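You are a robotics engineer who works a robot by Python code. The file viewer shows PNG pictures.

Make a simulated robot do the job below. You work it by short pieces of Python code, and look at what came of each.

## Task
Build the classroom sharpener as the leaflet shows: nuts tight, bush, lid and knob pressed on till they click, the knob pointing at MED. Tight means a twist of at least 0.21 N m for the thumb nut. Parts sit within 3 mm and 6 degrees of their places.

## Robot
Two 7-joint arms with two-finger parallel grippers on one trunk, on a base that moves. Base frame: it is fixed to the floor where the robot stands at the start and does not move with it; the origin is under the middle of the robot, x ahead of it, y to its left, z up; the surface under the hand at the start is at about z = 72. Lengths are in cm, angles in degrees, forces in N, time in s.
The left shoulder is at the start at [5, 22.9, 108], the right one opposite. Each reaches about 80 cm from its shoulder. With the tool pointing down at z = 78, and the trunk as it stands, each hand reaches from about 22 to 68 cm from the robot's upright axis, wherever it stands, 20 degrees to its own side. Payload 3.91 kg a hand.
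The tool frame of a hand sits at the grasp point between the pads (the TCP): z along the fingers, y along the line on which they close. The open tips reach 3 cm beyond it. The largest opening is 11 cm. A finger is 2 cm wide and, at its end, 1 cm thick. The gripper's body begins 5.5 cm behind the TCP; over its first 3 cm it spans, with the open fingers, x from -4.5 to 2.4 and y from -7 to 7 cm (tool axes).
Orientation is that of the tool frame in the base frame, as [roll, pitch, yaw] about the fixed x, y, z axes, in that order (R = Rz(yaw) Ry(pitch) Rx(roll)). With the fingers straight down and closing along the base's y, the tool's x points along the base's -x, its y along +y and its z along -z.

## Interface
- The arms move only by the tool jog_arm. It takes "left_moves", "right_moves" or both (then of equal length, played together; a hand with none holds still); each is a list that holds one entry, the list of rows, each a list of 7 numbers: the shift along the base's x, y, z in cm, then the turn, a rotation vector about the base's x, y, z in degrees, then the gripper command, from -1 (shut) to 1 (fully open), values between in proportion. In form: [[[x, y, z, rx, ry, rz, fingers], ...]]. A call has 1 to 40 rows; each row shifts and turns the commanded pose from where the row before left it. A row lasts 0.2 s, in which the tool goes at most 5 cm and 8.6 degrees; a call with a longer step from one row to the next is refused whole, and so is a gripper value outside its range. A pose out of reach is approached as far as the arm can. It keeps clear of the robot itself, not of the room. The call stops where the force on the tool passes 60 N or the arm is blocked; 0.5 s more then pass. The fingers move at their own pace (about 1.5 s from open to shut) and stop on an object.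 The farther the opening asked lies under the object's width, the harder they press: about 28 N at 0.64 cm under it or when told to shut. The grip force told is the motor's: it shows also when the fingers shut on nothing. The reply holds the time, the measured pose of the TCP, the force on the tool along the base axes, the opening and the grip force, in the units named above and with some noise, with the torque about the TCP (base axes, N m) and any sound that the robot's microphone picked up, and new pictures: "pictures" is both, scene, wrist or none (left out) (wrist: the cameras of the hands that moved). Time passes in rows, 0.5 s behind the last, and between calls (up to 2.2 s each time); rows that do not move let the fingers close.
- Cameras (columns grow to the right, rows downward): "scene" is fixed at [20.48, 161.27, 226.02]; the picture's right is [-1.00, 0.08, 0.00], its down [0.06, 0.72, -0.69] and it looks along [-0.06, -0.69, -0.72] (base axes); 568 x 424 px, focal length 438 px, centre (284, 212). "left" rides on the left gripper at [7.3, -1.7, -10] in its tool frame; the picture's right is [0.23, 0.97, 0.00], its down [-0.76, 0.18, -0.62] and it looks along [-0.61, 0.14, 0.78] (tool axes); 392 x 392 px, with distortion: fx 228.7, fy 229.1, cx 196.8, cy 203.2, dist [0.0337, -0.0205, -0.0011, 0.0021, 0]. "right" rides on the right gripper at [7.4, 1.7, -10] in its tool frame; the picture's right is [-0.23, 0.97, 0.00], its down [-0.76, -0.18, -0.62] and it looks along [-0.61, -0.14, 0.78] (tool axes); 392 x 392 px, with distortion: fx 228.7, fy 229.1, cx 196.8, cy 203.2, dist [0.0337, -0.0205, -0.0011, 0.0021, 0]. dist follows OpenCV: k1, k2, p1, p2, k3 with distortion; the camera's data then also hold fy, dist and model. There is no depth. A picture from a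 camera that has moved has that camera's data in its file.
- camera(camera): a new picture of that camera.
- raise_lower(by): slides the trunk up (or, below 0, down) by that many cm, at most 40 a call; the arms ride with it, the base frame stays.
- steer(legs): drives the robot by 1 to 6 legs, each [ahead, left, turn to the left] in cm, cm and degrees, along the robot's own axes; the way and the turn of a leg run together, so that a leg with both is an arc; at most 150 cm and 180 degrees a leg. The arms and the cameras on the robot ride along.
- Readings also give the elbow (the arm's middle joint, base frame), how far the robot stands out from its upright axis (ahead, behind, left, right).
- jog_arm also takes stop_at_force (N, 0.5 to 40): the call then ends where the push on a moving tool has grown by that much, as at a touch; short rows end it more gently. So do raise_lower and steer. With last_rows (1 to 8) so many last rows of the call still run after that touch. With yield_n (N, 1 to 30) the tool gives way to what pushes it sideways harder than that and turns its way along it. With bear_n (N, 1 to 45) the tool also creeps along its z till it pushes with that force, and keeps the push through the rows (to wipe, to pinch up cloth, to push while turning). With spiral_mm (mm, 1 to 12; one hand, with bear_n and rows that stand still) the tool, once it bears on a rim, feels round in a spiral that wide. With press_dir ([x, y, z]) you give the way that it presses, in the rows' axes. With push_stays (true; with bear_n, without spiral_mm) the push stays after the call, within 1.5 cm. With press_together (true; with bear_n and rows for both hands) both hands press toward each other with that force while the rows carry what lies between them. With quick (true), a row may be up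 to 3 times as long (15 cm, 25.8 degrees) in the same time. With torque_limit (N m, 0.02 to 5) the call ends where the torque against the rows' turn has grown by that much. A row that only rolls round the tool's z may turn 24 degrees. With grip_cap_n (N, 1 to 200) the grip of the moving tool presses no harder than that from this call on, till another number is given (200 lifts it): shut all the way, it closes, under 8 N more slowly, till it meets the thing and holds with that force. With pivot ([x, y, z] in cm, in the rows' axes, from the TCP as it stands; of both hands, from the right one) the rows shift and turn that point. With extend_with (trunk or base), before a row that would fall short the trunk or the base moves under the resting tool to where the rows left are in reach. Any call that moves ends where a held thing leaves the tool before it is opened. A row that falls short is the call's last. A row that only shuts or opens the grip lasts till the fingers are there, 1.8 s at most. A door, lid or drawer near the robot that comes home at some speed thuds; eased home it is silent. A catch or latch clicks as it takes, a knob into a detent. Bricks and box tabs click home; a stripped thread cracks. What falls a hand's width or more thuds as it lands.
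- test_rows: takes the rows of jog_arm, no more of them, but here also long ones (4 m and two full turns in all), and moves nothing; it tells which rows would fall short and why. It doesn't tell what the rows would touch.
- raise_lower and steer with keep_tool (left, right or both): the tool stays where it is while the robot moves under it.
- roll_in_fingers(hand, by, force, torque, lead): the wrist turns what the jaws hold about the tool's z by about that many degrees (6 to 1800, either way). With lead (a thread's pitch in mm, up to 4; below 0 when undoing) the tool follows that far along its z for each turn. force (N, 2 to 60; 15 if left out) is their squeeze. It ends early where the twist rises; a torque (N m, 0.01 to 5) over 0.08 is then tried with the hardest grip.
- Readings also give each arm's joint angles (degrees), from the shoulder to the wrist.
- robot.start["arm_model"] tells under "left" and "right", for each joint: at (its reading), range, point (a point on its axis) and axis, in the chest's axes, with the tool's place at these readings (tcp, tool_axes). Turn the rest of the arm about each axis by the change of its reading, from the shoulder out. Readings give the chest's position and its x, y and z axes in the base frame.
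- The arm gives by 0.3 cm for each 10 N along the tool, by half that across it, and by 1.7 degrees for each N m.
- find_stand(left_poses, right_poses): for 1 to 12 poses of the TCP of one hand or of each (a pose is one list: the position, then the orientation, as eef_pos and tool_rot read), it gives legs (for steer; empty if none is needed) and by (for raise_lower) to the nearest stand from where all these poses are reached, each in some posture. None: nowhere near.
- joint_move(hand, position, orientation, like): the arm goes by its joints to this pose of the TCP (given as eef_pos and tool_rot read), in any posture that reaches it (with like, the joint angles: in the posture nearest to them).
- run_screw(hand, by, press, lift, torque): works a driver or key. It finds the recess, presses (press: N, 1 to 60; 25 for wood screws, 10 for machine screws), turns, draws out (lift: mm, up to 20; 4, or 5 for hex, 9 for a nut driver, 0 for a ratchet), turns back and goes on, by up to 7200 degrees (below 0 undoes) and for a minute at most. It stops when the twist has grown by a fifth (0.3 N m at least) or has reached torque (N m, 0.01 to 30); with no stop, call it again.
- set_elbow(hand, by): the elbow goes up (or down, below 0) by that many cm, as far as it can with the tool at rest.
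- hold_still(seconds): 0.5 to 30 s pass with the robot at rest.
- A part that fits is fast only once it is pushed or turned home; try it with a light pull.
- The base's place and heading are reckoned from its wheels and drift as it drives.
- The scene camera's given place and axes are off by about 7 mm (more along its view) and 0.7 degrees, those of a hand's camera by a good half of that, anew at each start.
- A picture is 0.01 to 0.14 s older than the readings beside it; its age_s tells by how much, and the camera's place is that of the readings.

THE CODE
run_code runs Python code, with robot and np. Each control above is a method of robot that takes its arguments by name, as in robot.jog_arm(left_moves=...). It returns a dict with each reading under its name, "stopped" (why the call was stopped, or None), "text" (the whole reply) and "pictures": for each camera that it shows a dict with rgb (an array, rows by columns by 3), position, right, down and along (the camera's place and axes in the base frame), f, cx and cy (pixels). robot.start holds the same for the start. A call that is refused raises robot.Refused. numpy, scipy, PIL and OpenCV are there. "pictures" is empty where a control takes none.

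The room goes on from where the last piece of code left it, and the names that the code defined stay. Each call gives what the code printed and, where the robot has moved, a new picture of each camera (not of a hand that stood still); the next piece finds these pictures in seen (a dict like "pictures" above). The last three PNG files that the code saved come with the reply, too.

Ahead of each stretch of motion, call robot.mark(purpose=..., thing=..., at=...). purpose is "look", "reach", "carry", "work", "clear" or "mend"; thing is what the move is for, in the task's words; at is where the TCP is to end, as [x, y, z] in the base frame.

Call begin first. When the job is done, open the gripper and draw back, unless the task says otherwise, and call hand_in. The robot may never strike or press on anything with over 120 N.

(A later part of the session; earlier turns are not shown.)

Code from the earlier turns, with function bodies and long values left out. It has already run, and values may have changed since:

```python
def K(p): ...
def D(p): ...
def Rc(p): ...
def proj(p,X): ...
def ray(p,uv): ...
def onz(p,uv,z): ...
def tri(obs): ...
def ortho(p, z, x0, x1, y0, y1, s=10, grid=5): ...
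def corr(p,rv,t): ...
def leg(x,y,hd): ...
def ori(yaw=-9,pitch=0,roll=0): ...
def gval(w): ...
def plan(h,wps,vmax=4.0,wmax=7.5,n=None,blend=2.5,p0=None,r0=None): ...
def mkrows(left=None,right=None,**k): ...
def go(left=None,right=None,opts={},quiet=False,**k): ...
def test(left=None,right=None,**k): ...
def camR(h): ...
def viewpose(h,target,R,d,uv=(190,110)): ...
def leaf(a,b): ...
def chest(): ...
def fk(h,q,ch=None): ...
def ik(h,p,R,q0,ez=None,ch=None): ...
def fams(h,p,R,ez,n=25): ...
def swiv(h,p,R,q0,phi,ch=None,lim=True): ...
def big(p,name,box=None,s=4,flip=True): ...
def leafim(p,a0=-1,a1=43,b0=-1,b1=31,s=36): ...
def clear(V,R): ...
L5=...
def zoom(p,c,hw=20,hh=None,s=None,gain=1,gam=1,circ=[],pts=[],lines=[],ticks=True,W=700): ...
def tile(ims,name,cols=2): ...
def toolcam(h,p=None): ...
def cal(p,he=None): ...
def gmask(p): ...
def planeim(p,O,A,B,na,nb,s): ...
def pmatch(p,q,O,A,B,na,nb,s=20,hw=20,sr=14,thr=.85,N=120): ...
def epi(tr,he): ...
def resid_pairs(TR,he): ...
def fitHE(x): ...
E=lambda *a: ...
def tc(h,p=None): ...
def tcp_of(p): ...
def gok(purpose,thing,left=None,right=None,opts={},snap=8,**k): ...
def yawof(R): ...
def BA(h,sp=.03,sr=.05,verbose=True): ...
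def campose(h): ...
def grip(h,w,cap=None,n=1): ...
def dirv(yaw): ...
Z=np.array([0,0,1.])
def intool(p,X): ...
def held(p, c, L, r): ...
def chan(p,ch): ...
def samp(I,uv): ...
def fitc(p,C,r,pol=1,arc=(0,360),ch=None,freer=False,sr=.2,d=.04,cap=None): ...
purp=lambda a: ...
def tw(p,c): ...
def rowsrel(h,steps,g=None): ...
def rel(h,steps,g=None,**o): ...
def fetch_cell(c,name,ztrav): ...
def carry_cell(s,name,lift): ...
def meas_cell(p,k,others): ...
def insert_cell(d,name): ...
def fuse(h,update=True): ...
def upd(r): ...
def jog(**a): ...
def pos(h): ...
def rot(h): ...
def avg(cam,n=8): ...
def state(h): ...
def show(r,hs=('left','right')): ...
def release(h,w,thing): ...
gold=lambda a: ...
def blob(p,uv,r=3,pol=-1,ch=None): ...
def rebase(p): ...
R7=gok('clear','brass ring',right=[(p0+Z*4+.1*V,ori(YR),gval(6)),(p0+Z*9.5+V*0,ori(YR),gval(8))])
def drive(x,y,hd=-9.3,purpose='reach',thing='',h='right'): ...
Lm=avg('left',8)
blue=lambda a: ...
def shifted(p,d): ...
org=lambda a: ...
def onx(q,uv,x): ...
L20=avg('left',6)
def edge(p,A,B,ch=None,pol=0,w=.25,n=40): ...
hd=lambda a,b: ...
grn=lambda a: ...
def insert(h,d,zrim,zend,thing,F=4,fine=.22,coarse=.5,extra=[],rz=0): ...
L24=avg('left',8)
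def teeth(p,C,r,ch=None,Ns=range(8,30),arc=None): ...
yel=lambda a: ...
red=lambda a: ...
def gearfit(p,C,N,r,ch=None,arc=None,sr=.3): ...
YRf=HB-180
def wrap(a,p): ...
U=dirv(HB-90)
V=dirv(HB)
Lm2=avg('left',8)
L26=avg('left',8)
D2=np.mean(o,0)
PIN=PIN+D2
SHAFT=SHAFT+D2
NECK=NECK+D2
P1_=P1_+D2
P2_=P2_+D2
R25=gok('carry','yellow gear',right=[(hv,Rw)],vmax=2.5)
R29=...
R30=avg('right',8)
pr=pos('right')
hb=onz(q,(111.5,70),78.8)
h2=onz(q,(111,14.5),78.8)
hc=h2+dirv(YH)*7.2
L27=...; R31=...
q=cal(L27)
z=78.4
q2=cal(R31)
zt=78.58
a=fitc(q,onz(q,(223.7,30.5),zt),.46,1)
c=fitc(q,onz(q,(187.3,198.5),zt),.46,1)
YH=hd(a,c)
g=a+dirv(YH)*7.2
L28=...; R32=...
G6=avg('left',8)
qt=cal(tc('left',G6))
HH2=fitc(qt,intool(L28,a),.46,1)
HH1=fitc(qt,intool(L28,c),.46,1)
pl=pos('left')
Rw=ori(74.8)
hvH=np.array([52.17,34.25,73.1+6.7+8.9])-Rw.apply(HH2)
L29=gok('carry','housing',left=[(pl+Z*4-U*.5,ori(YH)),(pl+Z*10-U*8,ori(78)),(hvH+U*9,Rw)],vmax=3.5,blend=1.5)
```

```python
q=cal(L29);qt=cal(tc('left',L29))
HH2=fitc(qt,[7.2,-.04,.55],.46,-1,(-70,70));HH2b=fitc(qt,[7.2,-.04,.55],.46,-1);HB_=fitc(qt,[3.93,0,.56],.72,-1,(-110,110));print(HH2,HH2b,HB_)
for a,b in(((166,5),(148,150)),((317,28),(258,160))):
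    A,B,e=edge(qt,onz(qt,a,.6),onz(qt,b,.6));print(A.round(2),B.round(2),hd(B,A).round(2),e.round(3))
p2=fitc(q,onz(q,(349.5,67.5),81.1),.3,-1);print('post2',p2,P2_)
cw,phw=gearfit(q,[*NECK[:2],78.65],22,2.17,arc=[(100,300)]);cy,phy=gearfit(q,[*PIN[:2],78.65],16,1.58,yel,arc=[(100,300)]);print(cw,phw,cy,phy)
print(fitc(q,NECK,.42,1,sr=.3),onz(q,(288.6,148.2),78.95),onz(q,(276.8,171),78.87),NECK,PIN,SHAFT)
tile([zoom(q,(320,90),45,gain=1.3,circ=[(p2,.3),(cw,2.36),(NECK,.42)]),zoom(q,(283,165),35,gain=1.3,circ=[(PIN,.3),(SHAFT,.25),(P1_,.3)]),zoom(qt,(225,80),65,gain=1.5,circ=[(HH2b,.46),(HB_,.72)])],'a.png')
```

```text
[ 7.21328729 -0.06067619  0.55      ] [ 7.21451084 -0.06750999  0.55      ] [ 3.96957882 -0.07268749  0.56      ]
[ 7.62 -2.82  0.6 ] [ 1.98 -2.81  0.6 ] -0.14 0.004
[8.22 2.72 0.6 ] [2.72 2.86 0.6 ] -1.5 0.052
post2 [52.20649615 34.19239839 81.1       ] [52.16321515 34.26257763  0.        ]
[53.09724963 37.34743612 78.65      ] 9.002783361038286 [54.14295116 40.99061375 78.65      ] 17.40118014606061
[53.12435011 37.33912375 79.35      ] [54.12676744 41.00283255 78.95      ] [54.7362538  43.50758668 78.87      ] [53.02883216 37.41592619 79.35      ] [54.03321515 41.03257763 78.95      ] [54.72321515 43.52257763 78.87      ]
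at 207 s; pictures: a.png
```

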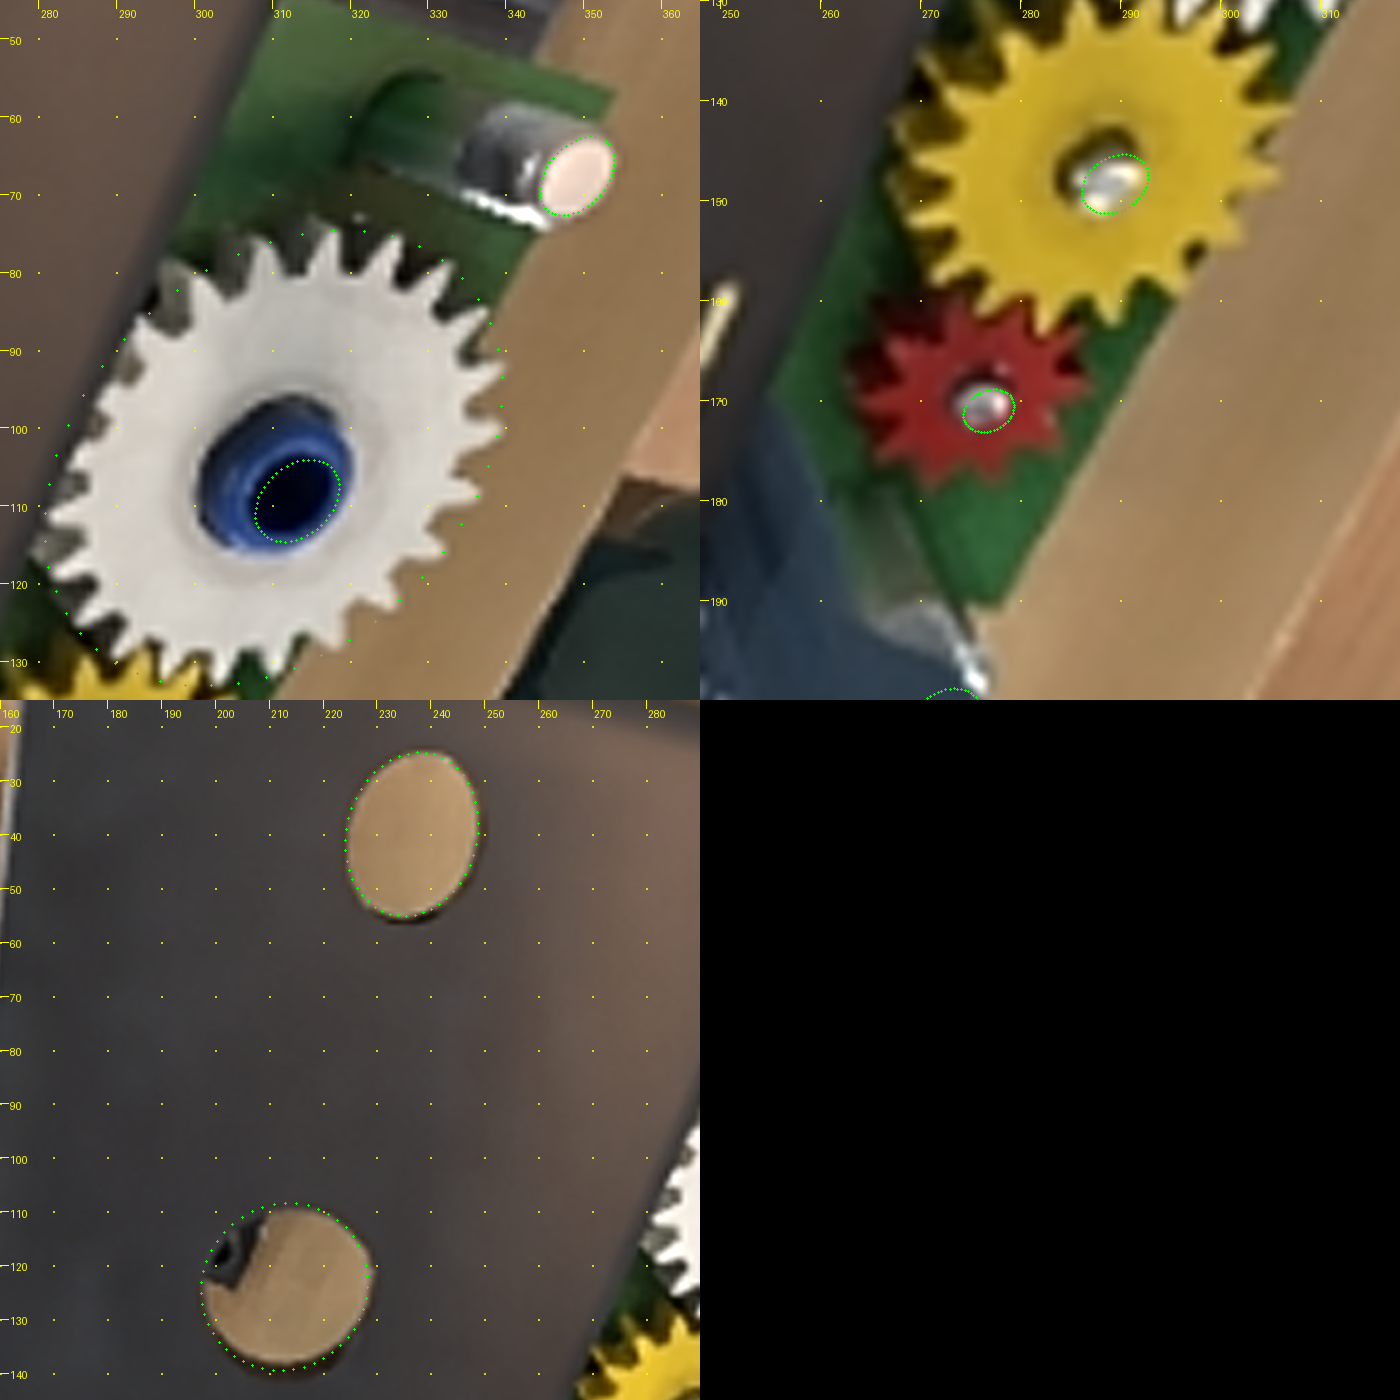

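```python
HH2=np.array([7.21,-.05,.55]);Rw=ori(74.65);tgt=np.array([52.19,34.2,79.8])-Rw.apply(HH2);print(tgt)
L30=gok('carry','housing',left=[(tgt+Z*8.9,Rw),(tgt+Z*6.3,Rw)],vmax=3,blend=.8)
d=np.array([52.19,34.2,0])-tw(L30,HH2)*[1,1,0];print(d,yawof(rot('left')))
n=9;dz=(pos('left')[2]-(tgt[2]+2.1))
r=rel('left',[[d[0],d[1],-.2,0,0,74.65-yawof(rot('left'))]]+[-Z*(dz-.2)/n]*n,stop_at_force=4)
L31=avg('left',8);q=cal(L31);tile([zoom(q,(236,42),30,gain=3,gam=.7,circ=[(tw(L31,HH2),.46,(255,0,0)),([52.19,34.2,81.1],.3)]),zoom(q,(213,124),30,gain=3,gam=.7,circ=[(NECK,.42)])],'a.png')
```

```text
[54.05037654 41.16603181 80.35      ]
t=208.8 stopped=None
 left: p=[53.92, 41.09, 86.77] F=[0.4, 0.8, -0.6] T=[0.01, 0.0, 0.0] w=5.73 g=21.0 q=[87.0, 34.6, -90.7, 121.0, -93.3, 89.4, -9.8]
 cam-tcp left [53.93 41.19 86.7 ] tilt [-0.06  0.21] yaw 74.55 | aim [54.05 41.17 86.65]
[ 0.13510405 -0.03243747  0.        ] 74.5463407597324
t=211.2 stopped=None
 left: p=[54.13, 41.06, 82.38] F=[-0.8, 0.1, -1.5] T=[0.02, -0.01, -0.02] w=5.73 g=20.7 q=[82.4, 34.1, -94.2, 119.3, -99.5, 85.9, -10.4]
 tcp left [54.13 41.1  82.33] tilt [-0.17  0.18] yaw 74.53
at 211 s; pictures: scene, left, a.png
```

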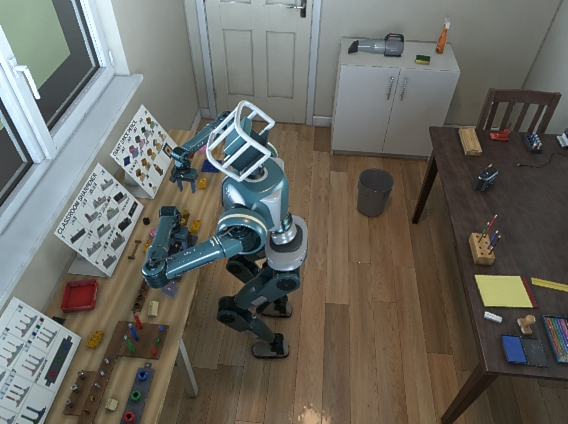

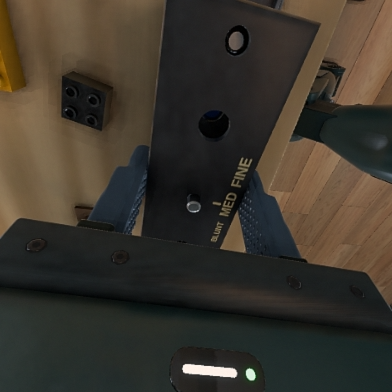

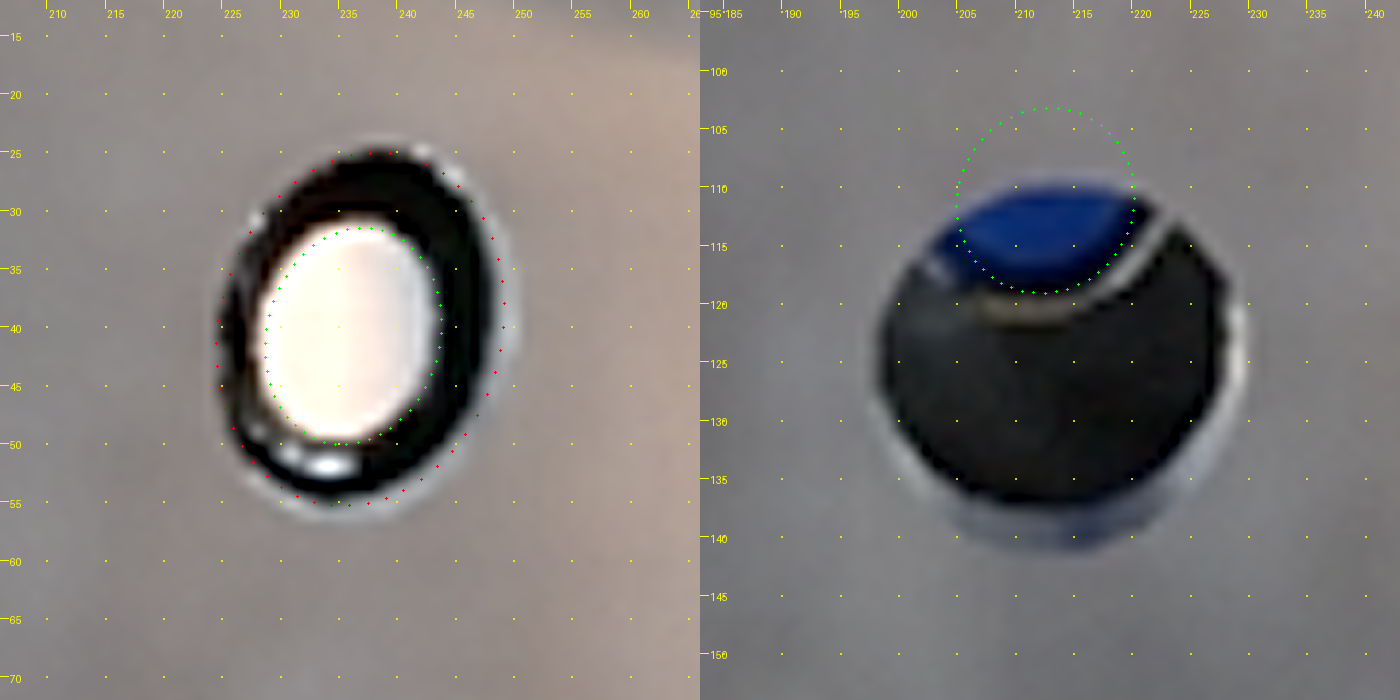

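```python
p2=fitc(q,[52.19,34.2,81.1],.3,-1);d=(p2-tw(L31,HH2))*[1,1,0]-.015*U;print(p2,d)
insert('left',d,81.95,80.35,'housing',F=6,coarse=.25,rz=.12)
L32=avg('left',8);big(L32,'a.png',(100,0,340,260),s=5)
```

```text
[52.2145629  34.17904666 81.1       ] [-0.05783885  0.04203187 -0.        ]
t=214.3 stopped=stopped in row 12 (left hand): the force on the tool changed by as much as was asked; the commanded pose now lies on the row's line, as far along as the tool got
 left: p=[54.14, 41.07, 80.41] F=[0.0, -0.4, 0.6] T=[-0.02, 0.0, -0.01] w=5.73 g=21.2 q=[80.3, 33.8, -95.9, 118.5, -102.6, 84.3, -10.5]
 tcp left [54.13 41.09 80.36] tilt [0.05 0.28] yaw 74.55
at 214 s; pictures: scene, left, a.png
```

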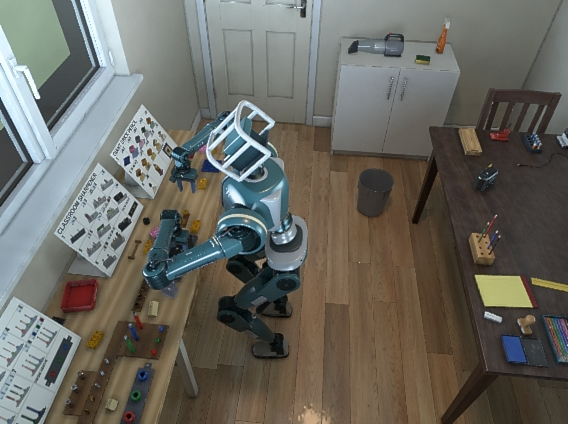

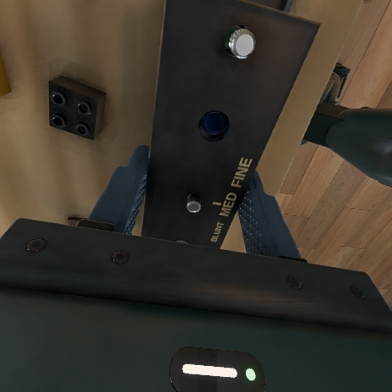

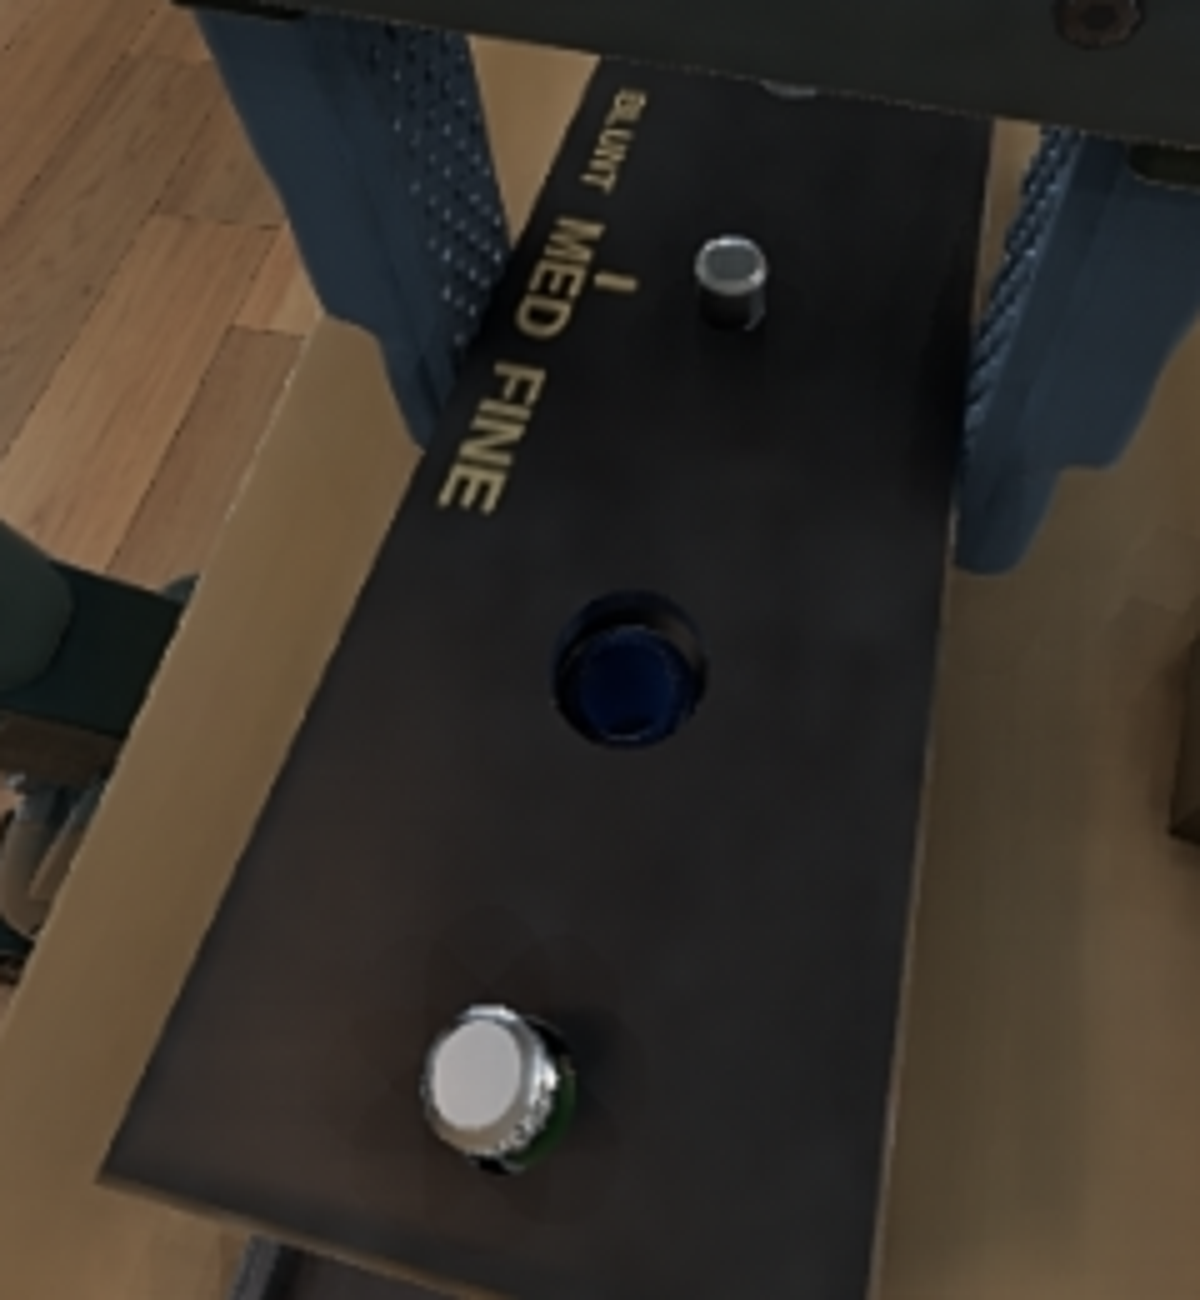

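```python
release('left',6.8,'housing')
pl=pos('left');n1=np.array([54.45,20.55,75])
L33,R33=gok('reach','thumb nut',left=[(pl+Z*5.5,ori(74.6),gval(7)),([64,52,89],ori(65),gval(9)),([79,63,90],ori(40),1.0)],right=[([52.5,11,84.5],ori(YRf),gval(5)),(n1+Z*6,ori(YRf),gval(5))],blend=1.5)
big(L33,'a.png',(0,0,392,260))
q=cal(R33);tile([zoom(q,(193,175),60,gain=1.1),zoom(cal(R32),(168,38),35),zoom(cal(Lm2),(320,150),50),zoom(cal(Lm),(325,60),60)],'b.png')
```

```text
t=217.7 stopped=None
 left: p=[79.08, 63.17, 89.84] F=[-0.5, 0.3, -0.1] T=[0.01, 0.02, -0.01] w=10.87 g=0.1 q=[89.9, 45.9, -87.6, 67.1, -90.5, 92.2, -109.6]
 right: p=[54.58, 20.57, 81.13] F=[0.8, 0.1, 0.1] T=[0.0, 0.02, -0.01] w=5.06 g=0.0 q=[77.0, 36.7, -89.6, 113.0, -102.5, 87.4, -7.5]
 cam-tcp left [79.01 63.15 89.89] tilt [-0.3  -0.37] yaw 40.08 | aim [79 63 90]
 cam-tcp right [54.48 20.51 81.13] tilt [-0.04 -0.16] yaw -105.17 | aim [54.45 20.55 81.  ]
at 218 s; pictures: scene, right, left, a.png, b.png
```

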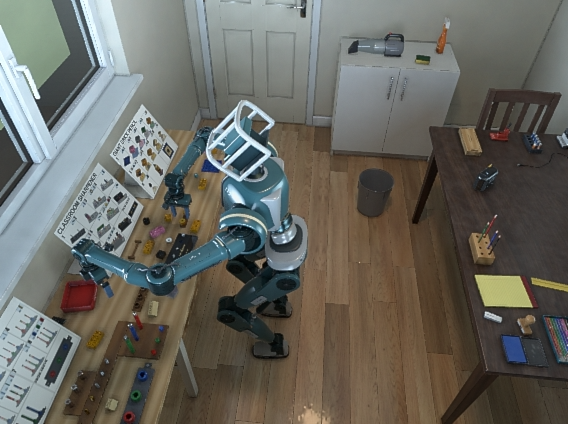

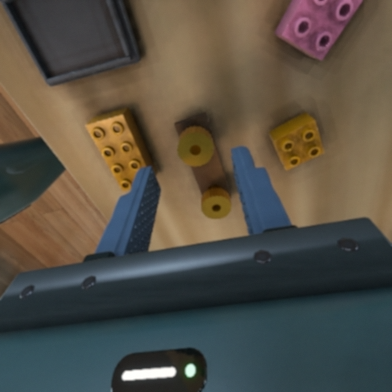

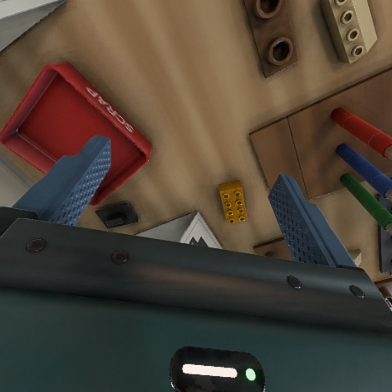

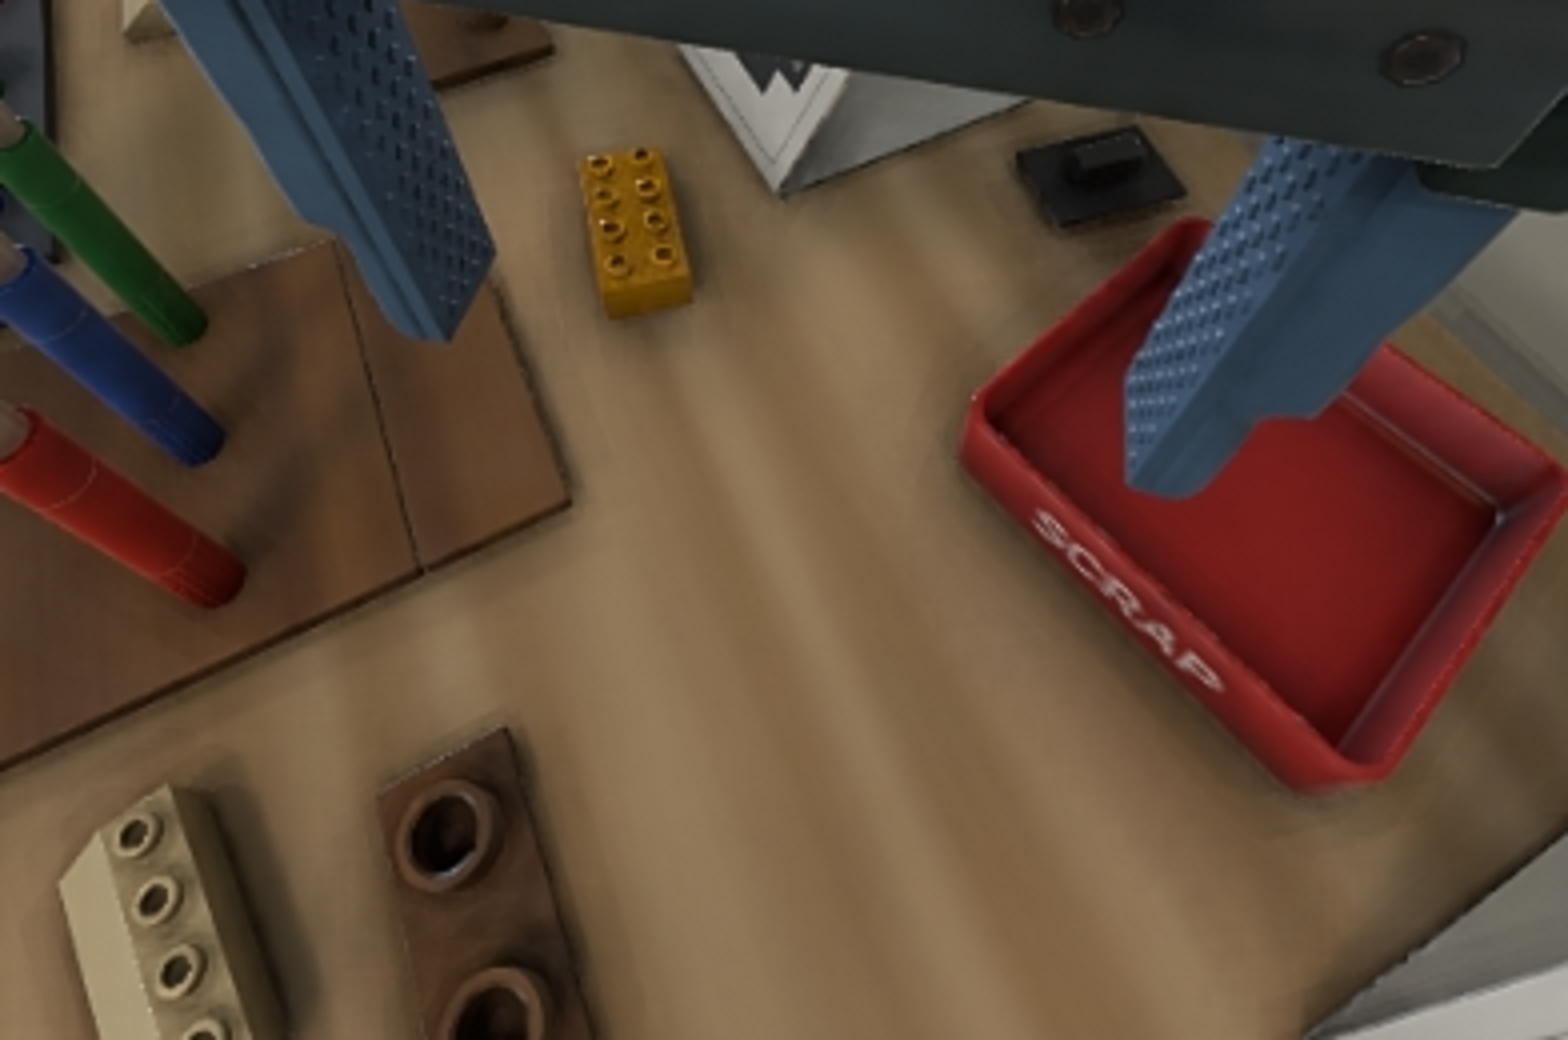

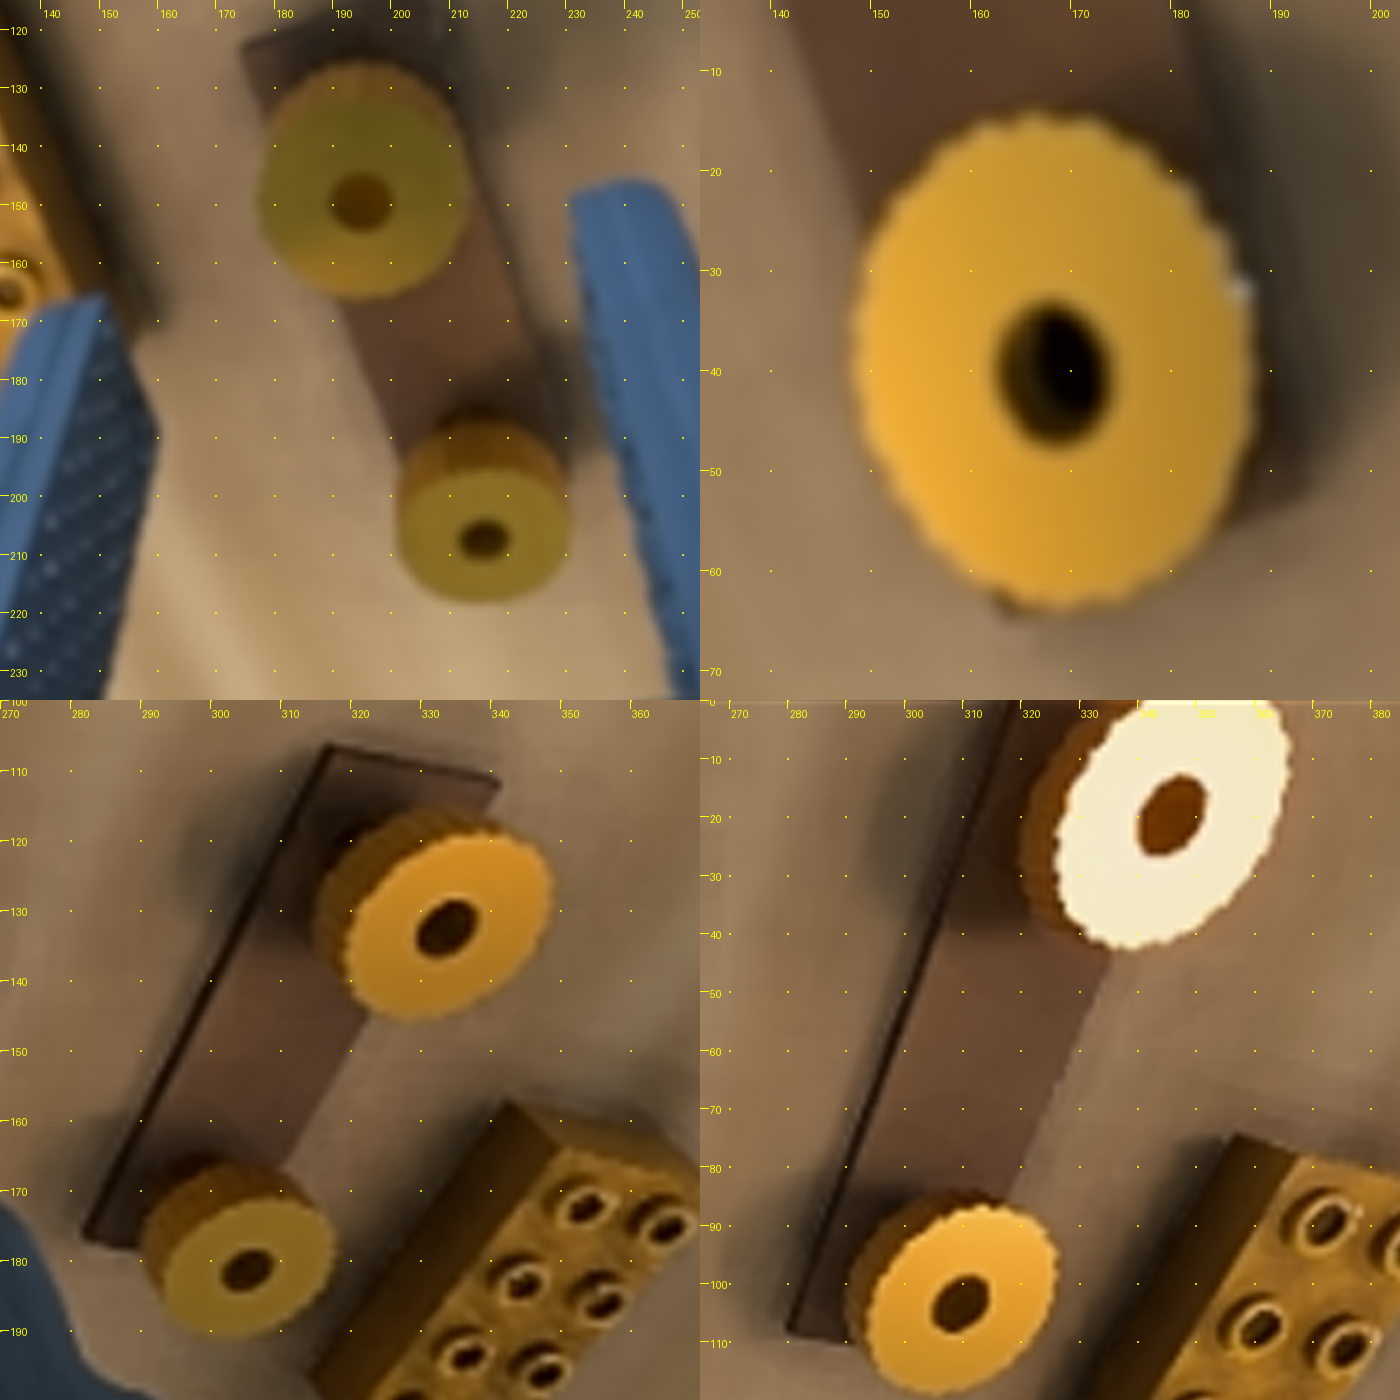

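```python
n2,e=tri([(q,np.array((215.8,207.5))),(cal(R32),np.array((168.4,40.2)))]);print(n2,e)
n1=onz(q,(194.8,149.7),n2[2]);print(n1,fitc(cal(R32),n2,1.4,-1,ch=gold,freer=True),fitc(cal(R32),n2,.42,1,freer=True))
print(onz(cal(Lm2),(333.8,132.6),n2[2]),onz(cal(Lm2),(305.2,181.3),n2[2]))
cs=[(n2-Z*dz,r,c) for dz,r,c in((0,1.42,(0,255,0)),(1.4,1.42,(255,0,0)),(2.8,.8,(0,255,255)))]
tile([zoom(q,(215,200),25,gain=1.5,circ=cs),zoom(cal(L20),(193,208),18,gain=2),zoom(cal(L29),(340,66),15,gain=1.2),leafim(L5,8,11,7,10,230),zoom(cal(R7),(262,215),22,gain=1.5)],'a.png',cols=3)
```

```text
[53.50457583 14.65838413 75.05169057] [array([-0.5,  0.2]), array([ 0.7, -0.2])]
[54.55279313 20.5068928  75.05169057] (array([53.4473914 , 14.66340771, 75.05169057]), np.float64(1.3797128293691956)) (array([53.42484551, 14.65509104, 75.05169057]), np.float64(0.35753700593981136))
[53.6215625  14.44288714 75.05169057] [54.66240382 20.32485073 75.05169057]
at 218 s; pictures: none, as the robot has not moved
```

```python
tile([zoom(q,(215,200),25,gain=1.5,circ=cs),zoom(cal(L20),(193,208),18,gain=2),zoom(cal(R7),(262,215),22,gain=1.5),leafim(L5,8,11,7,10,230)],'d.png')
```

```text
at 218 s; pictures: d.png
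```

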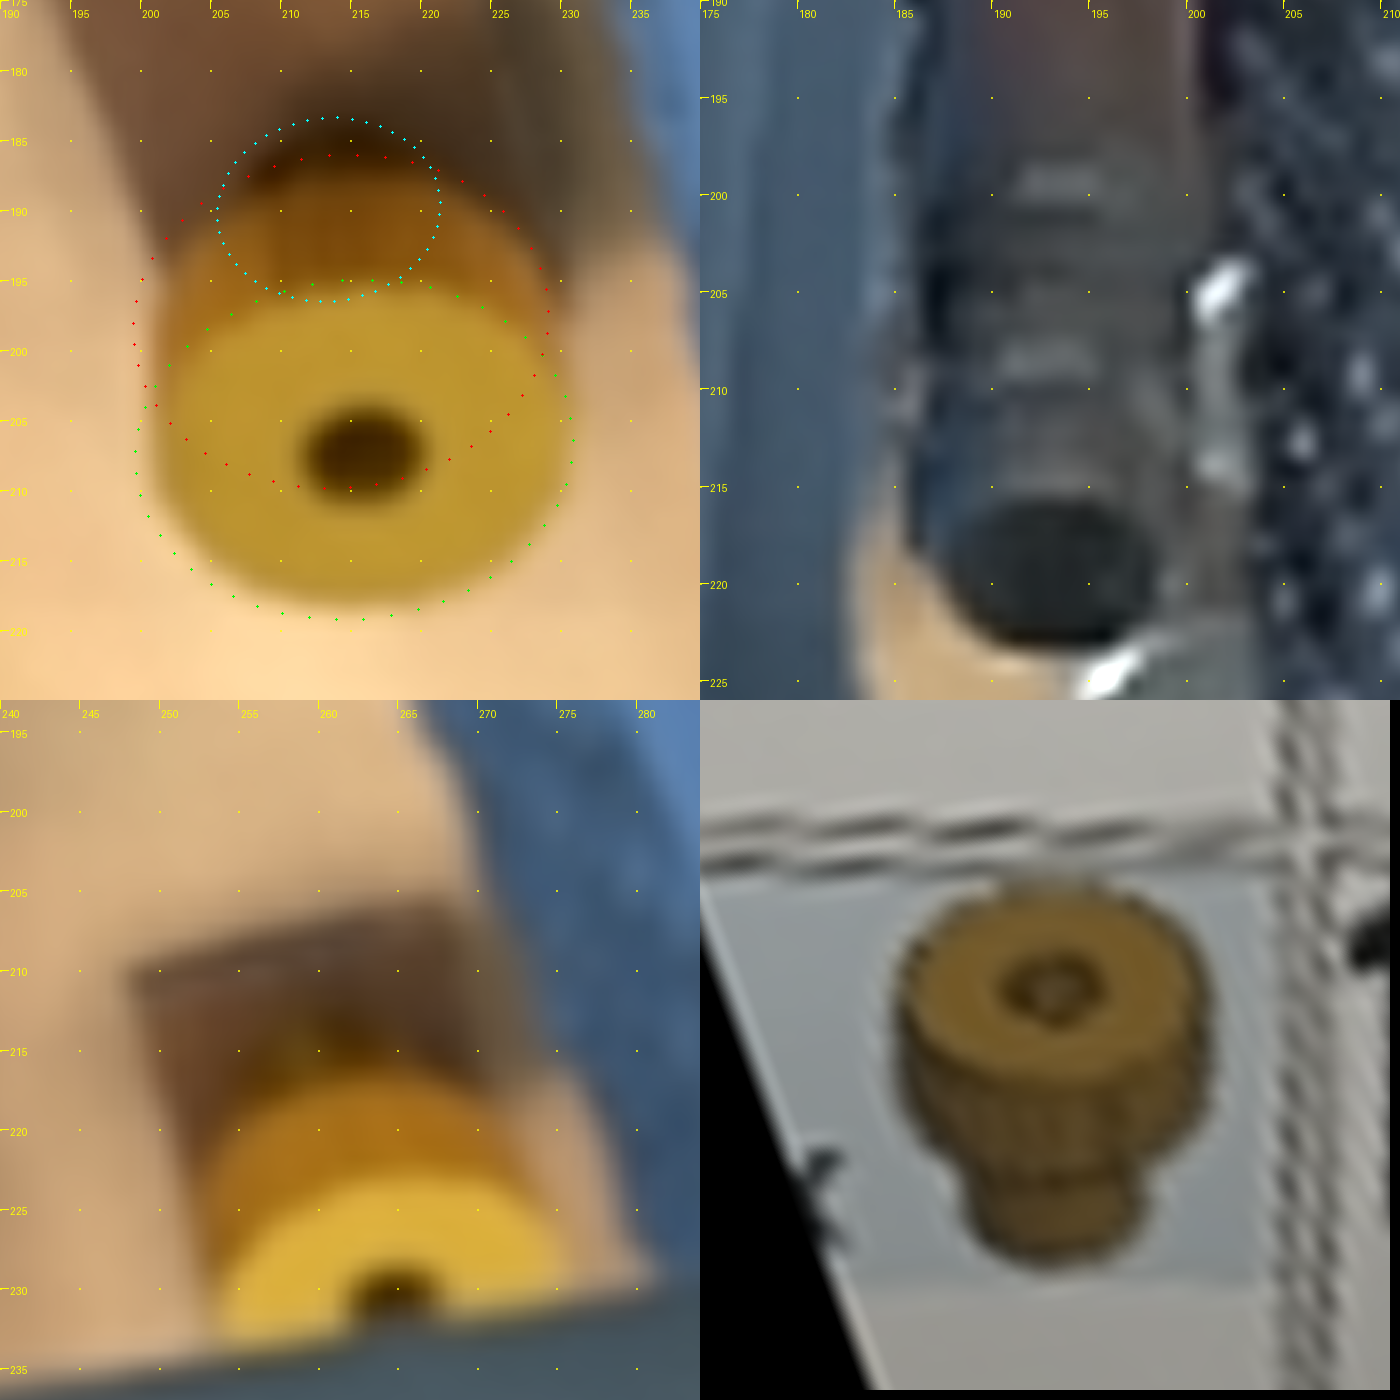

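```python
def take_nut(n,name):
    g=np.array([*n[:2],76.75])
    a=gok('reach',name,right=[(g,ori(YRf),gval(4))],vmax=2,snap=6);return a
R34=take_nut(n1,'first thumb nut');qt=cal(tc('right',R34));zt=intool(R34,n1);c=fitc(qt,zt,.38,1);c2=fitc(qt,zt,1.39,-1,(100,260),ch=gold);print(zt,c,c2)
tile([zoom(qt,(193,178),35,gain=1.5,circ=[(c,.38),(c,1.39),([0,0,zt[2]],.1,(255,0,0))])],'a.png')
```

```text
t=219.6 stopped=None
 right: p=[54.54, 20.57, 76.67] F=[-0.5, -0.2, -0.1] T=[-0.01, 0.01, 0.02] w=3.99 g=0.0 q=[72.5, 36.2, -92.3, 110.2, -107.5, 82.8, -8.4]
 cam-tcp right [54.52 20.55 76.64] tilt [0.01 0.42] yaw -105.48 | aim [54.55 20.51 76.75]
[-0.04740703  0.04173095  1.58324296] [0.0455764  0.05213593 1.58324296] [0.10065306 0.06822374 1.58324296]
at 220 s; pictures: scene, right, a.png
```

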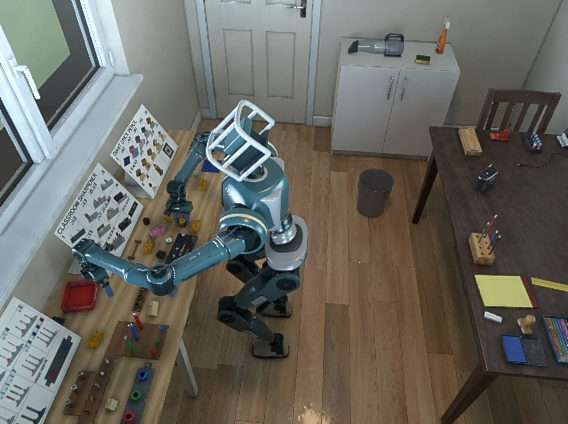

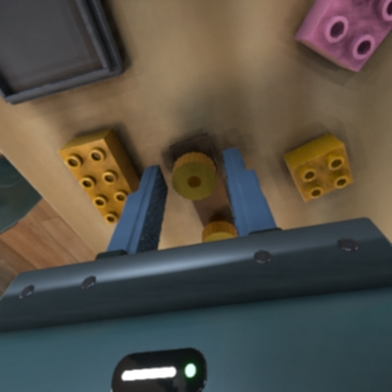

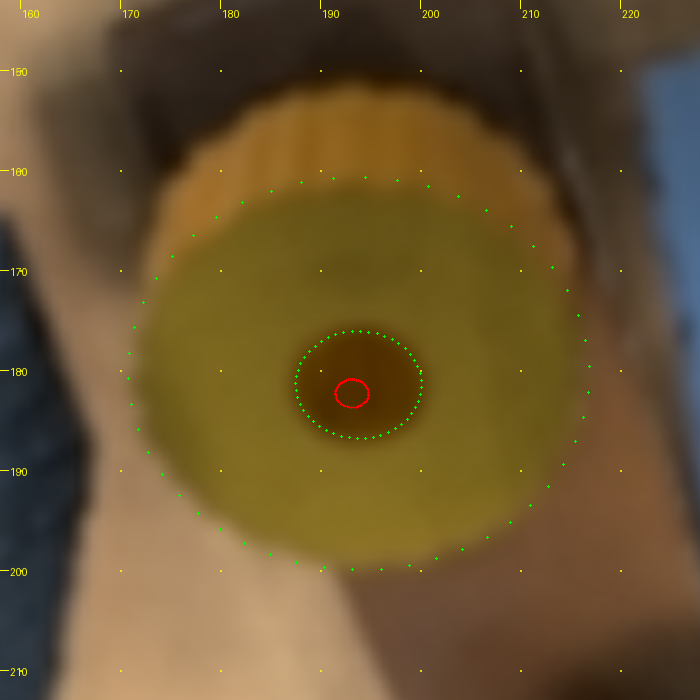

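```python
P1_=np.array([55.3,45.63,81.1]);P2_=np.array([52.2,34.19,81.1])
robot.mark(purpose='reach',thing='first thumb nut',at=pos('right').tolist())
grip('right',0,cap=20);pr=pos('right');Rw=ori(YRf)
R35=gok('carry','first thumb nut',right=[(pr+Z*4,Rw),([54.5,28,87.5],Rw),(P1_+Z*6.8,Rw)],blend=1.5)
q=cal(R35);qt=cal(tc('right',R35));cn=fitc(qt,[0,0,1.6],.38,1);print(cn)
tile([zoom(q,(193,160),40,gain=1.5,circ=[(P1_,.3),(tw(R35,cn),.38,(255,0,0)),(tw(R35,cn),1.39,(255,0,0))])],'a.png')
```

```text
t=220.6 stopped=None
 right: p=[54.55, 20.57, 76.67] F=[0.1, 0.8, -0.2] T=[-0.01, -0.01, 0.0] w=2.65 g=18.1 q=[72.5, 36.2, -92.3, 110.2, -107.5, 82.8, -8.4] meanF=[0.0, -0.18, 0.08]
t=223.1 stopped=None
 right: p=[55.29, 45.57, 88.03] F=[1.0, 0.3, -1.0] T=[0.02, 0.0, 0.0] w=2.65 g=16.7 q=[85.1, -8.5, -86.5, 84.1, -95.2, 93.8, 8.6]
 cam-tcp right [55.23 45.55 88.03] tilt [-0.11 -0.12] yaw -105.51 | aim [55.3  45.63 87.9 ]
[ 0.02875946 -0.00733391  1.6       ]
at 223 s; pictures: scene, right, a.png
```

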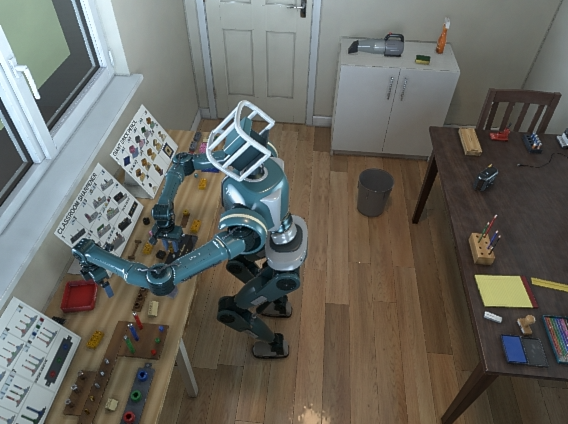

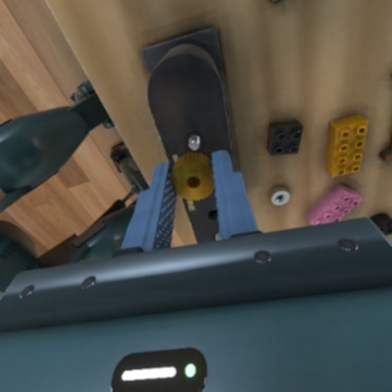

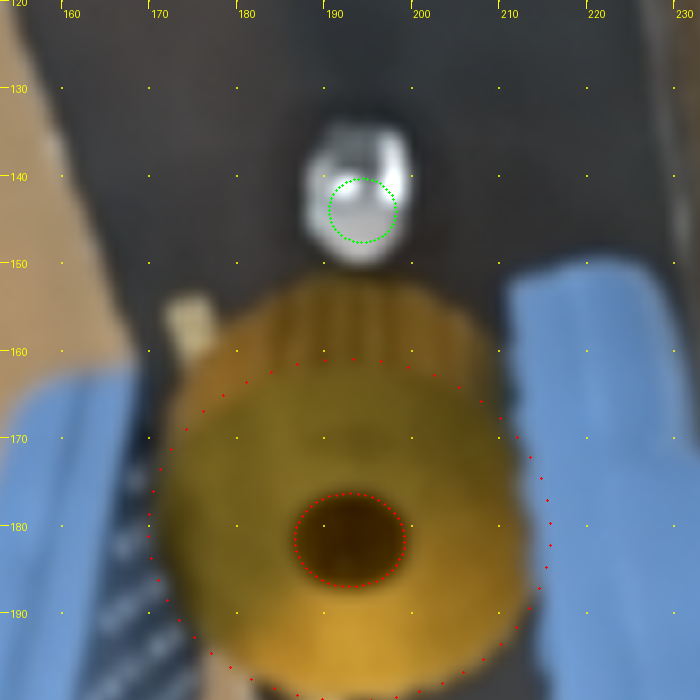

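```python
po=onz(q,(194.0,145.7),81.1);d=(po-tw(R35,cn+[0,0,2.8]))*[1,1,0];print(po,d)
insert('right',d,85.5,84.3,'first thumb nut',F=3.5,coarse=.4,fine=.18,extra=[85.2,84.9])
R36=avg('right',8);q=cal(R36);print(fitc(cal(tc('right',R36)),cn,.38,1))
tile([zoom(q,(193,160),40,gain=1.5)],'a.png')
```

```text
[55.20671313 45.53262537 81.1       ] [-0.01642547 -0.04063965 -0.        ]
t=226.3 stopped=stopped in row 14 (right hand): the force on the tool changed by as much as was asked; the commanded pose now lies on the row's line, as far along as the tool got
 right: p=[55.37, 45.62, 84.65] F=[0.8, 0.3, -1.0] T=[0.01, 0.02, 0.01] w=2.65 g=16.9 q=[82.2, -8.4, -89.6, 83.6, -97.7, 90.7, 8.3]
 tcp right [55.23 45.56 84.66] tilt [-0.16 -0.06] yaw -105.56
[ 0.03116985 -0.00901722  1.6       ]
at 226 s; pictures: scene, right, a.png
```

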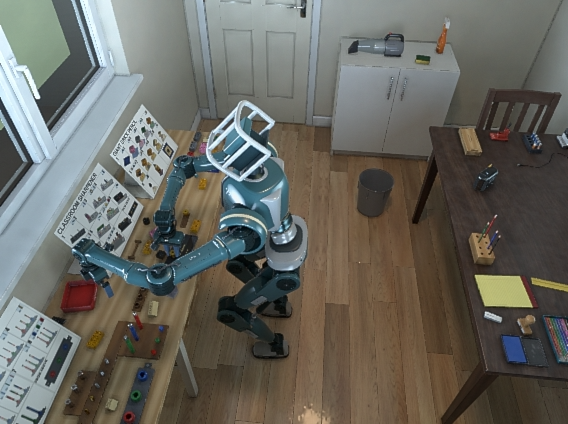

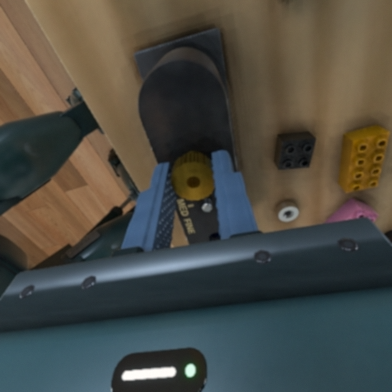

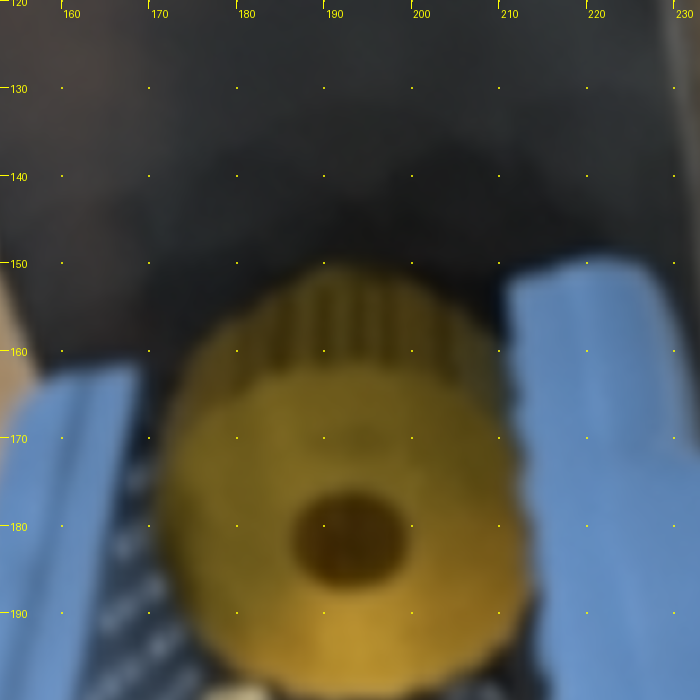

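```python
robot.mark(purpose='work',thing='first thumb nut',at=(pos('right')-Z*.5).tolist())
r=upd(robot.roll_in_fingers(hand='right',by=1800,lead=1.25,force=15));print(r['text']);fuse('right');state('right')
R37=avg('right',8);big(R37,'a.png',(60,0,330,260),s=5)
```

```text
clock: 293.8
left_eef_pos: [79.05, 63.12, 89.83]
left_tool_rot: [-179.8, -0.3, -139.7]
left_contact_force: [-0.3, -1.4, 0.4]
left_mean force: [0.17, -0.04, 0.07]
left_torque: [0.0, -0.01, -0.04]
left_gripper_width: 10.87
left_gripper_force: 0.1
left_joint angles: [90.0, 46.0, -87.6, 67.3, -90.6, 92.3, -109.3]
left_elbow: [52.24, 76.59, 107.8]
right_eef_pos: [55.23, 45.73, 84.13]
right_tool_rot: [179.7, 0.6, -75.8]
right_contact_force: [0.4, -0.1, -1.4]
right_mean force: [0.21, 0.13, -0.07]
right_torque: [0.01, 0.03, -0.02]
right_gripper_width: 4.09
right_gripper_force: 0.0
right_joint angles: [86.5, -8.4, -94.9, 83.4, -92.5, 84.9, 158.7]
right_elbow: [50.11, 16.22, 105.61]
trunk travel left (down, up): [-29.7, 20.6]
robot x, y, heading: [17.8, 37.7, -9.4]
stands out: [62.6, 29.5, 49.8, 29.5]
chest position: [17.39, 37.82, 107.74]
chest axes: [[0.9871, -0.16, 0.0], [0.16, 0.9871, 0.0], [0.0, 0.0, 1.0]]
fingers rolled: 1230.0
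strokes: 8
 tcp right [55.27 45.63 84.12] tilt [-0.38  0.45] yaw 104.17
at 294 s; pictures: scene, right, a.png
```

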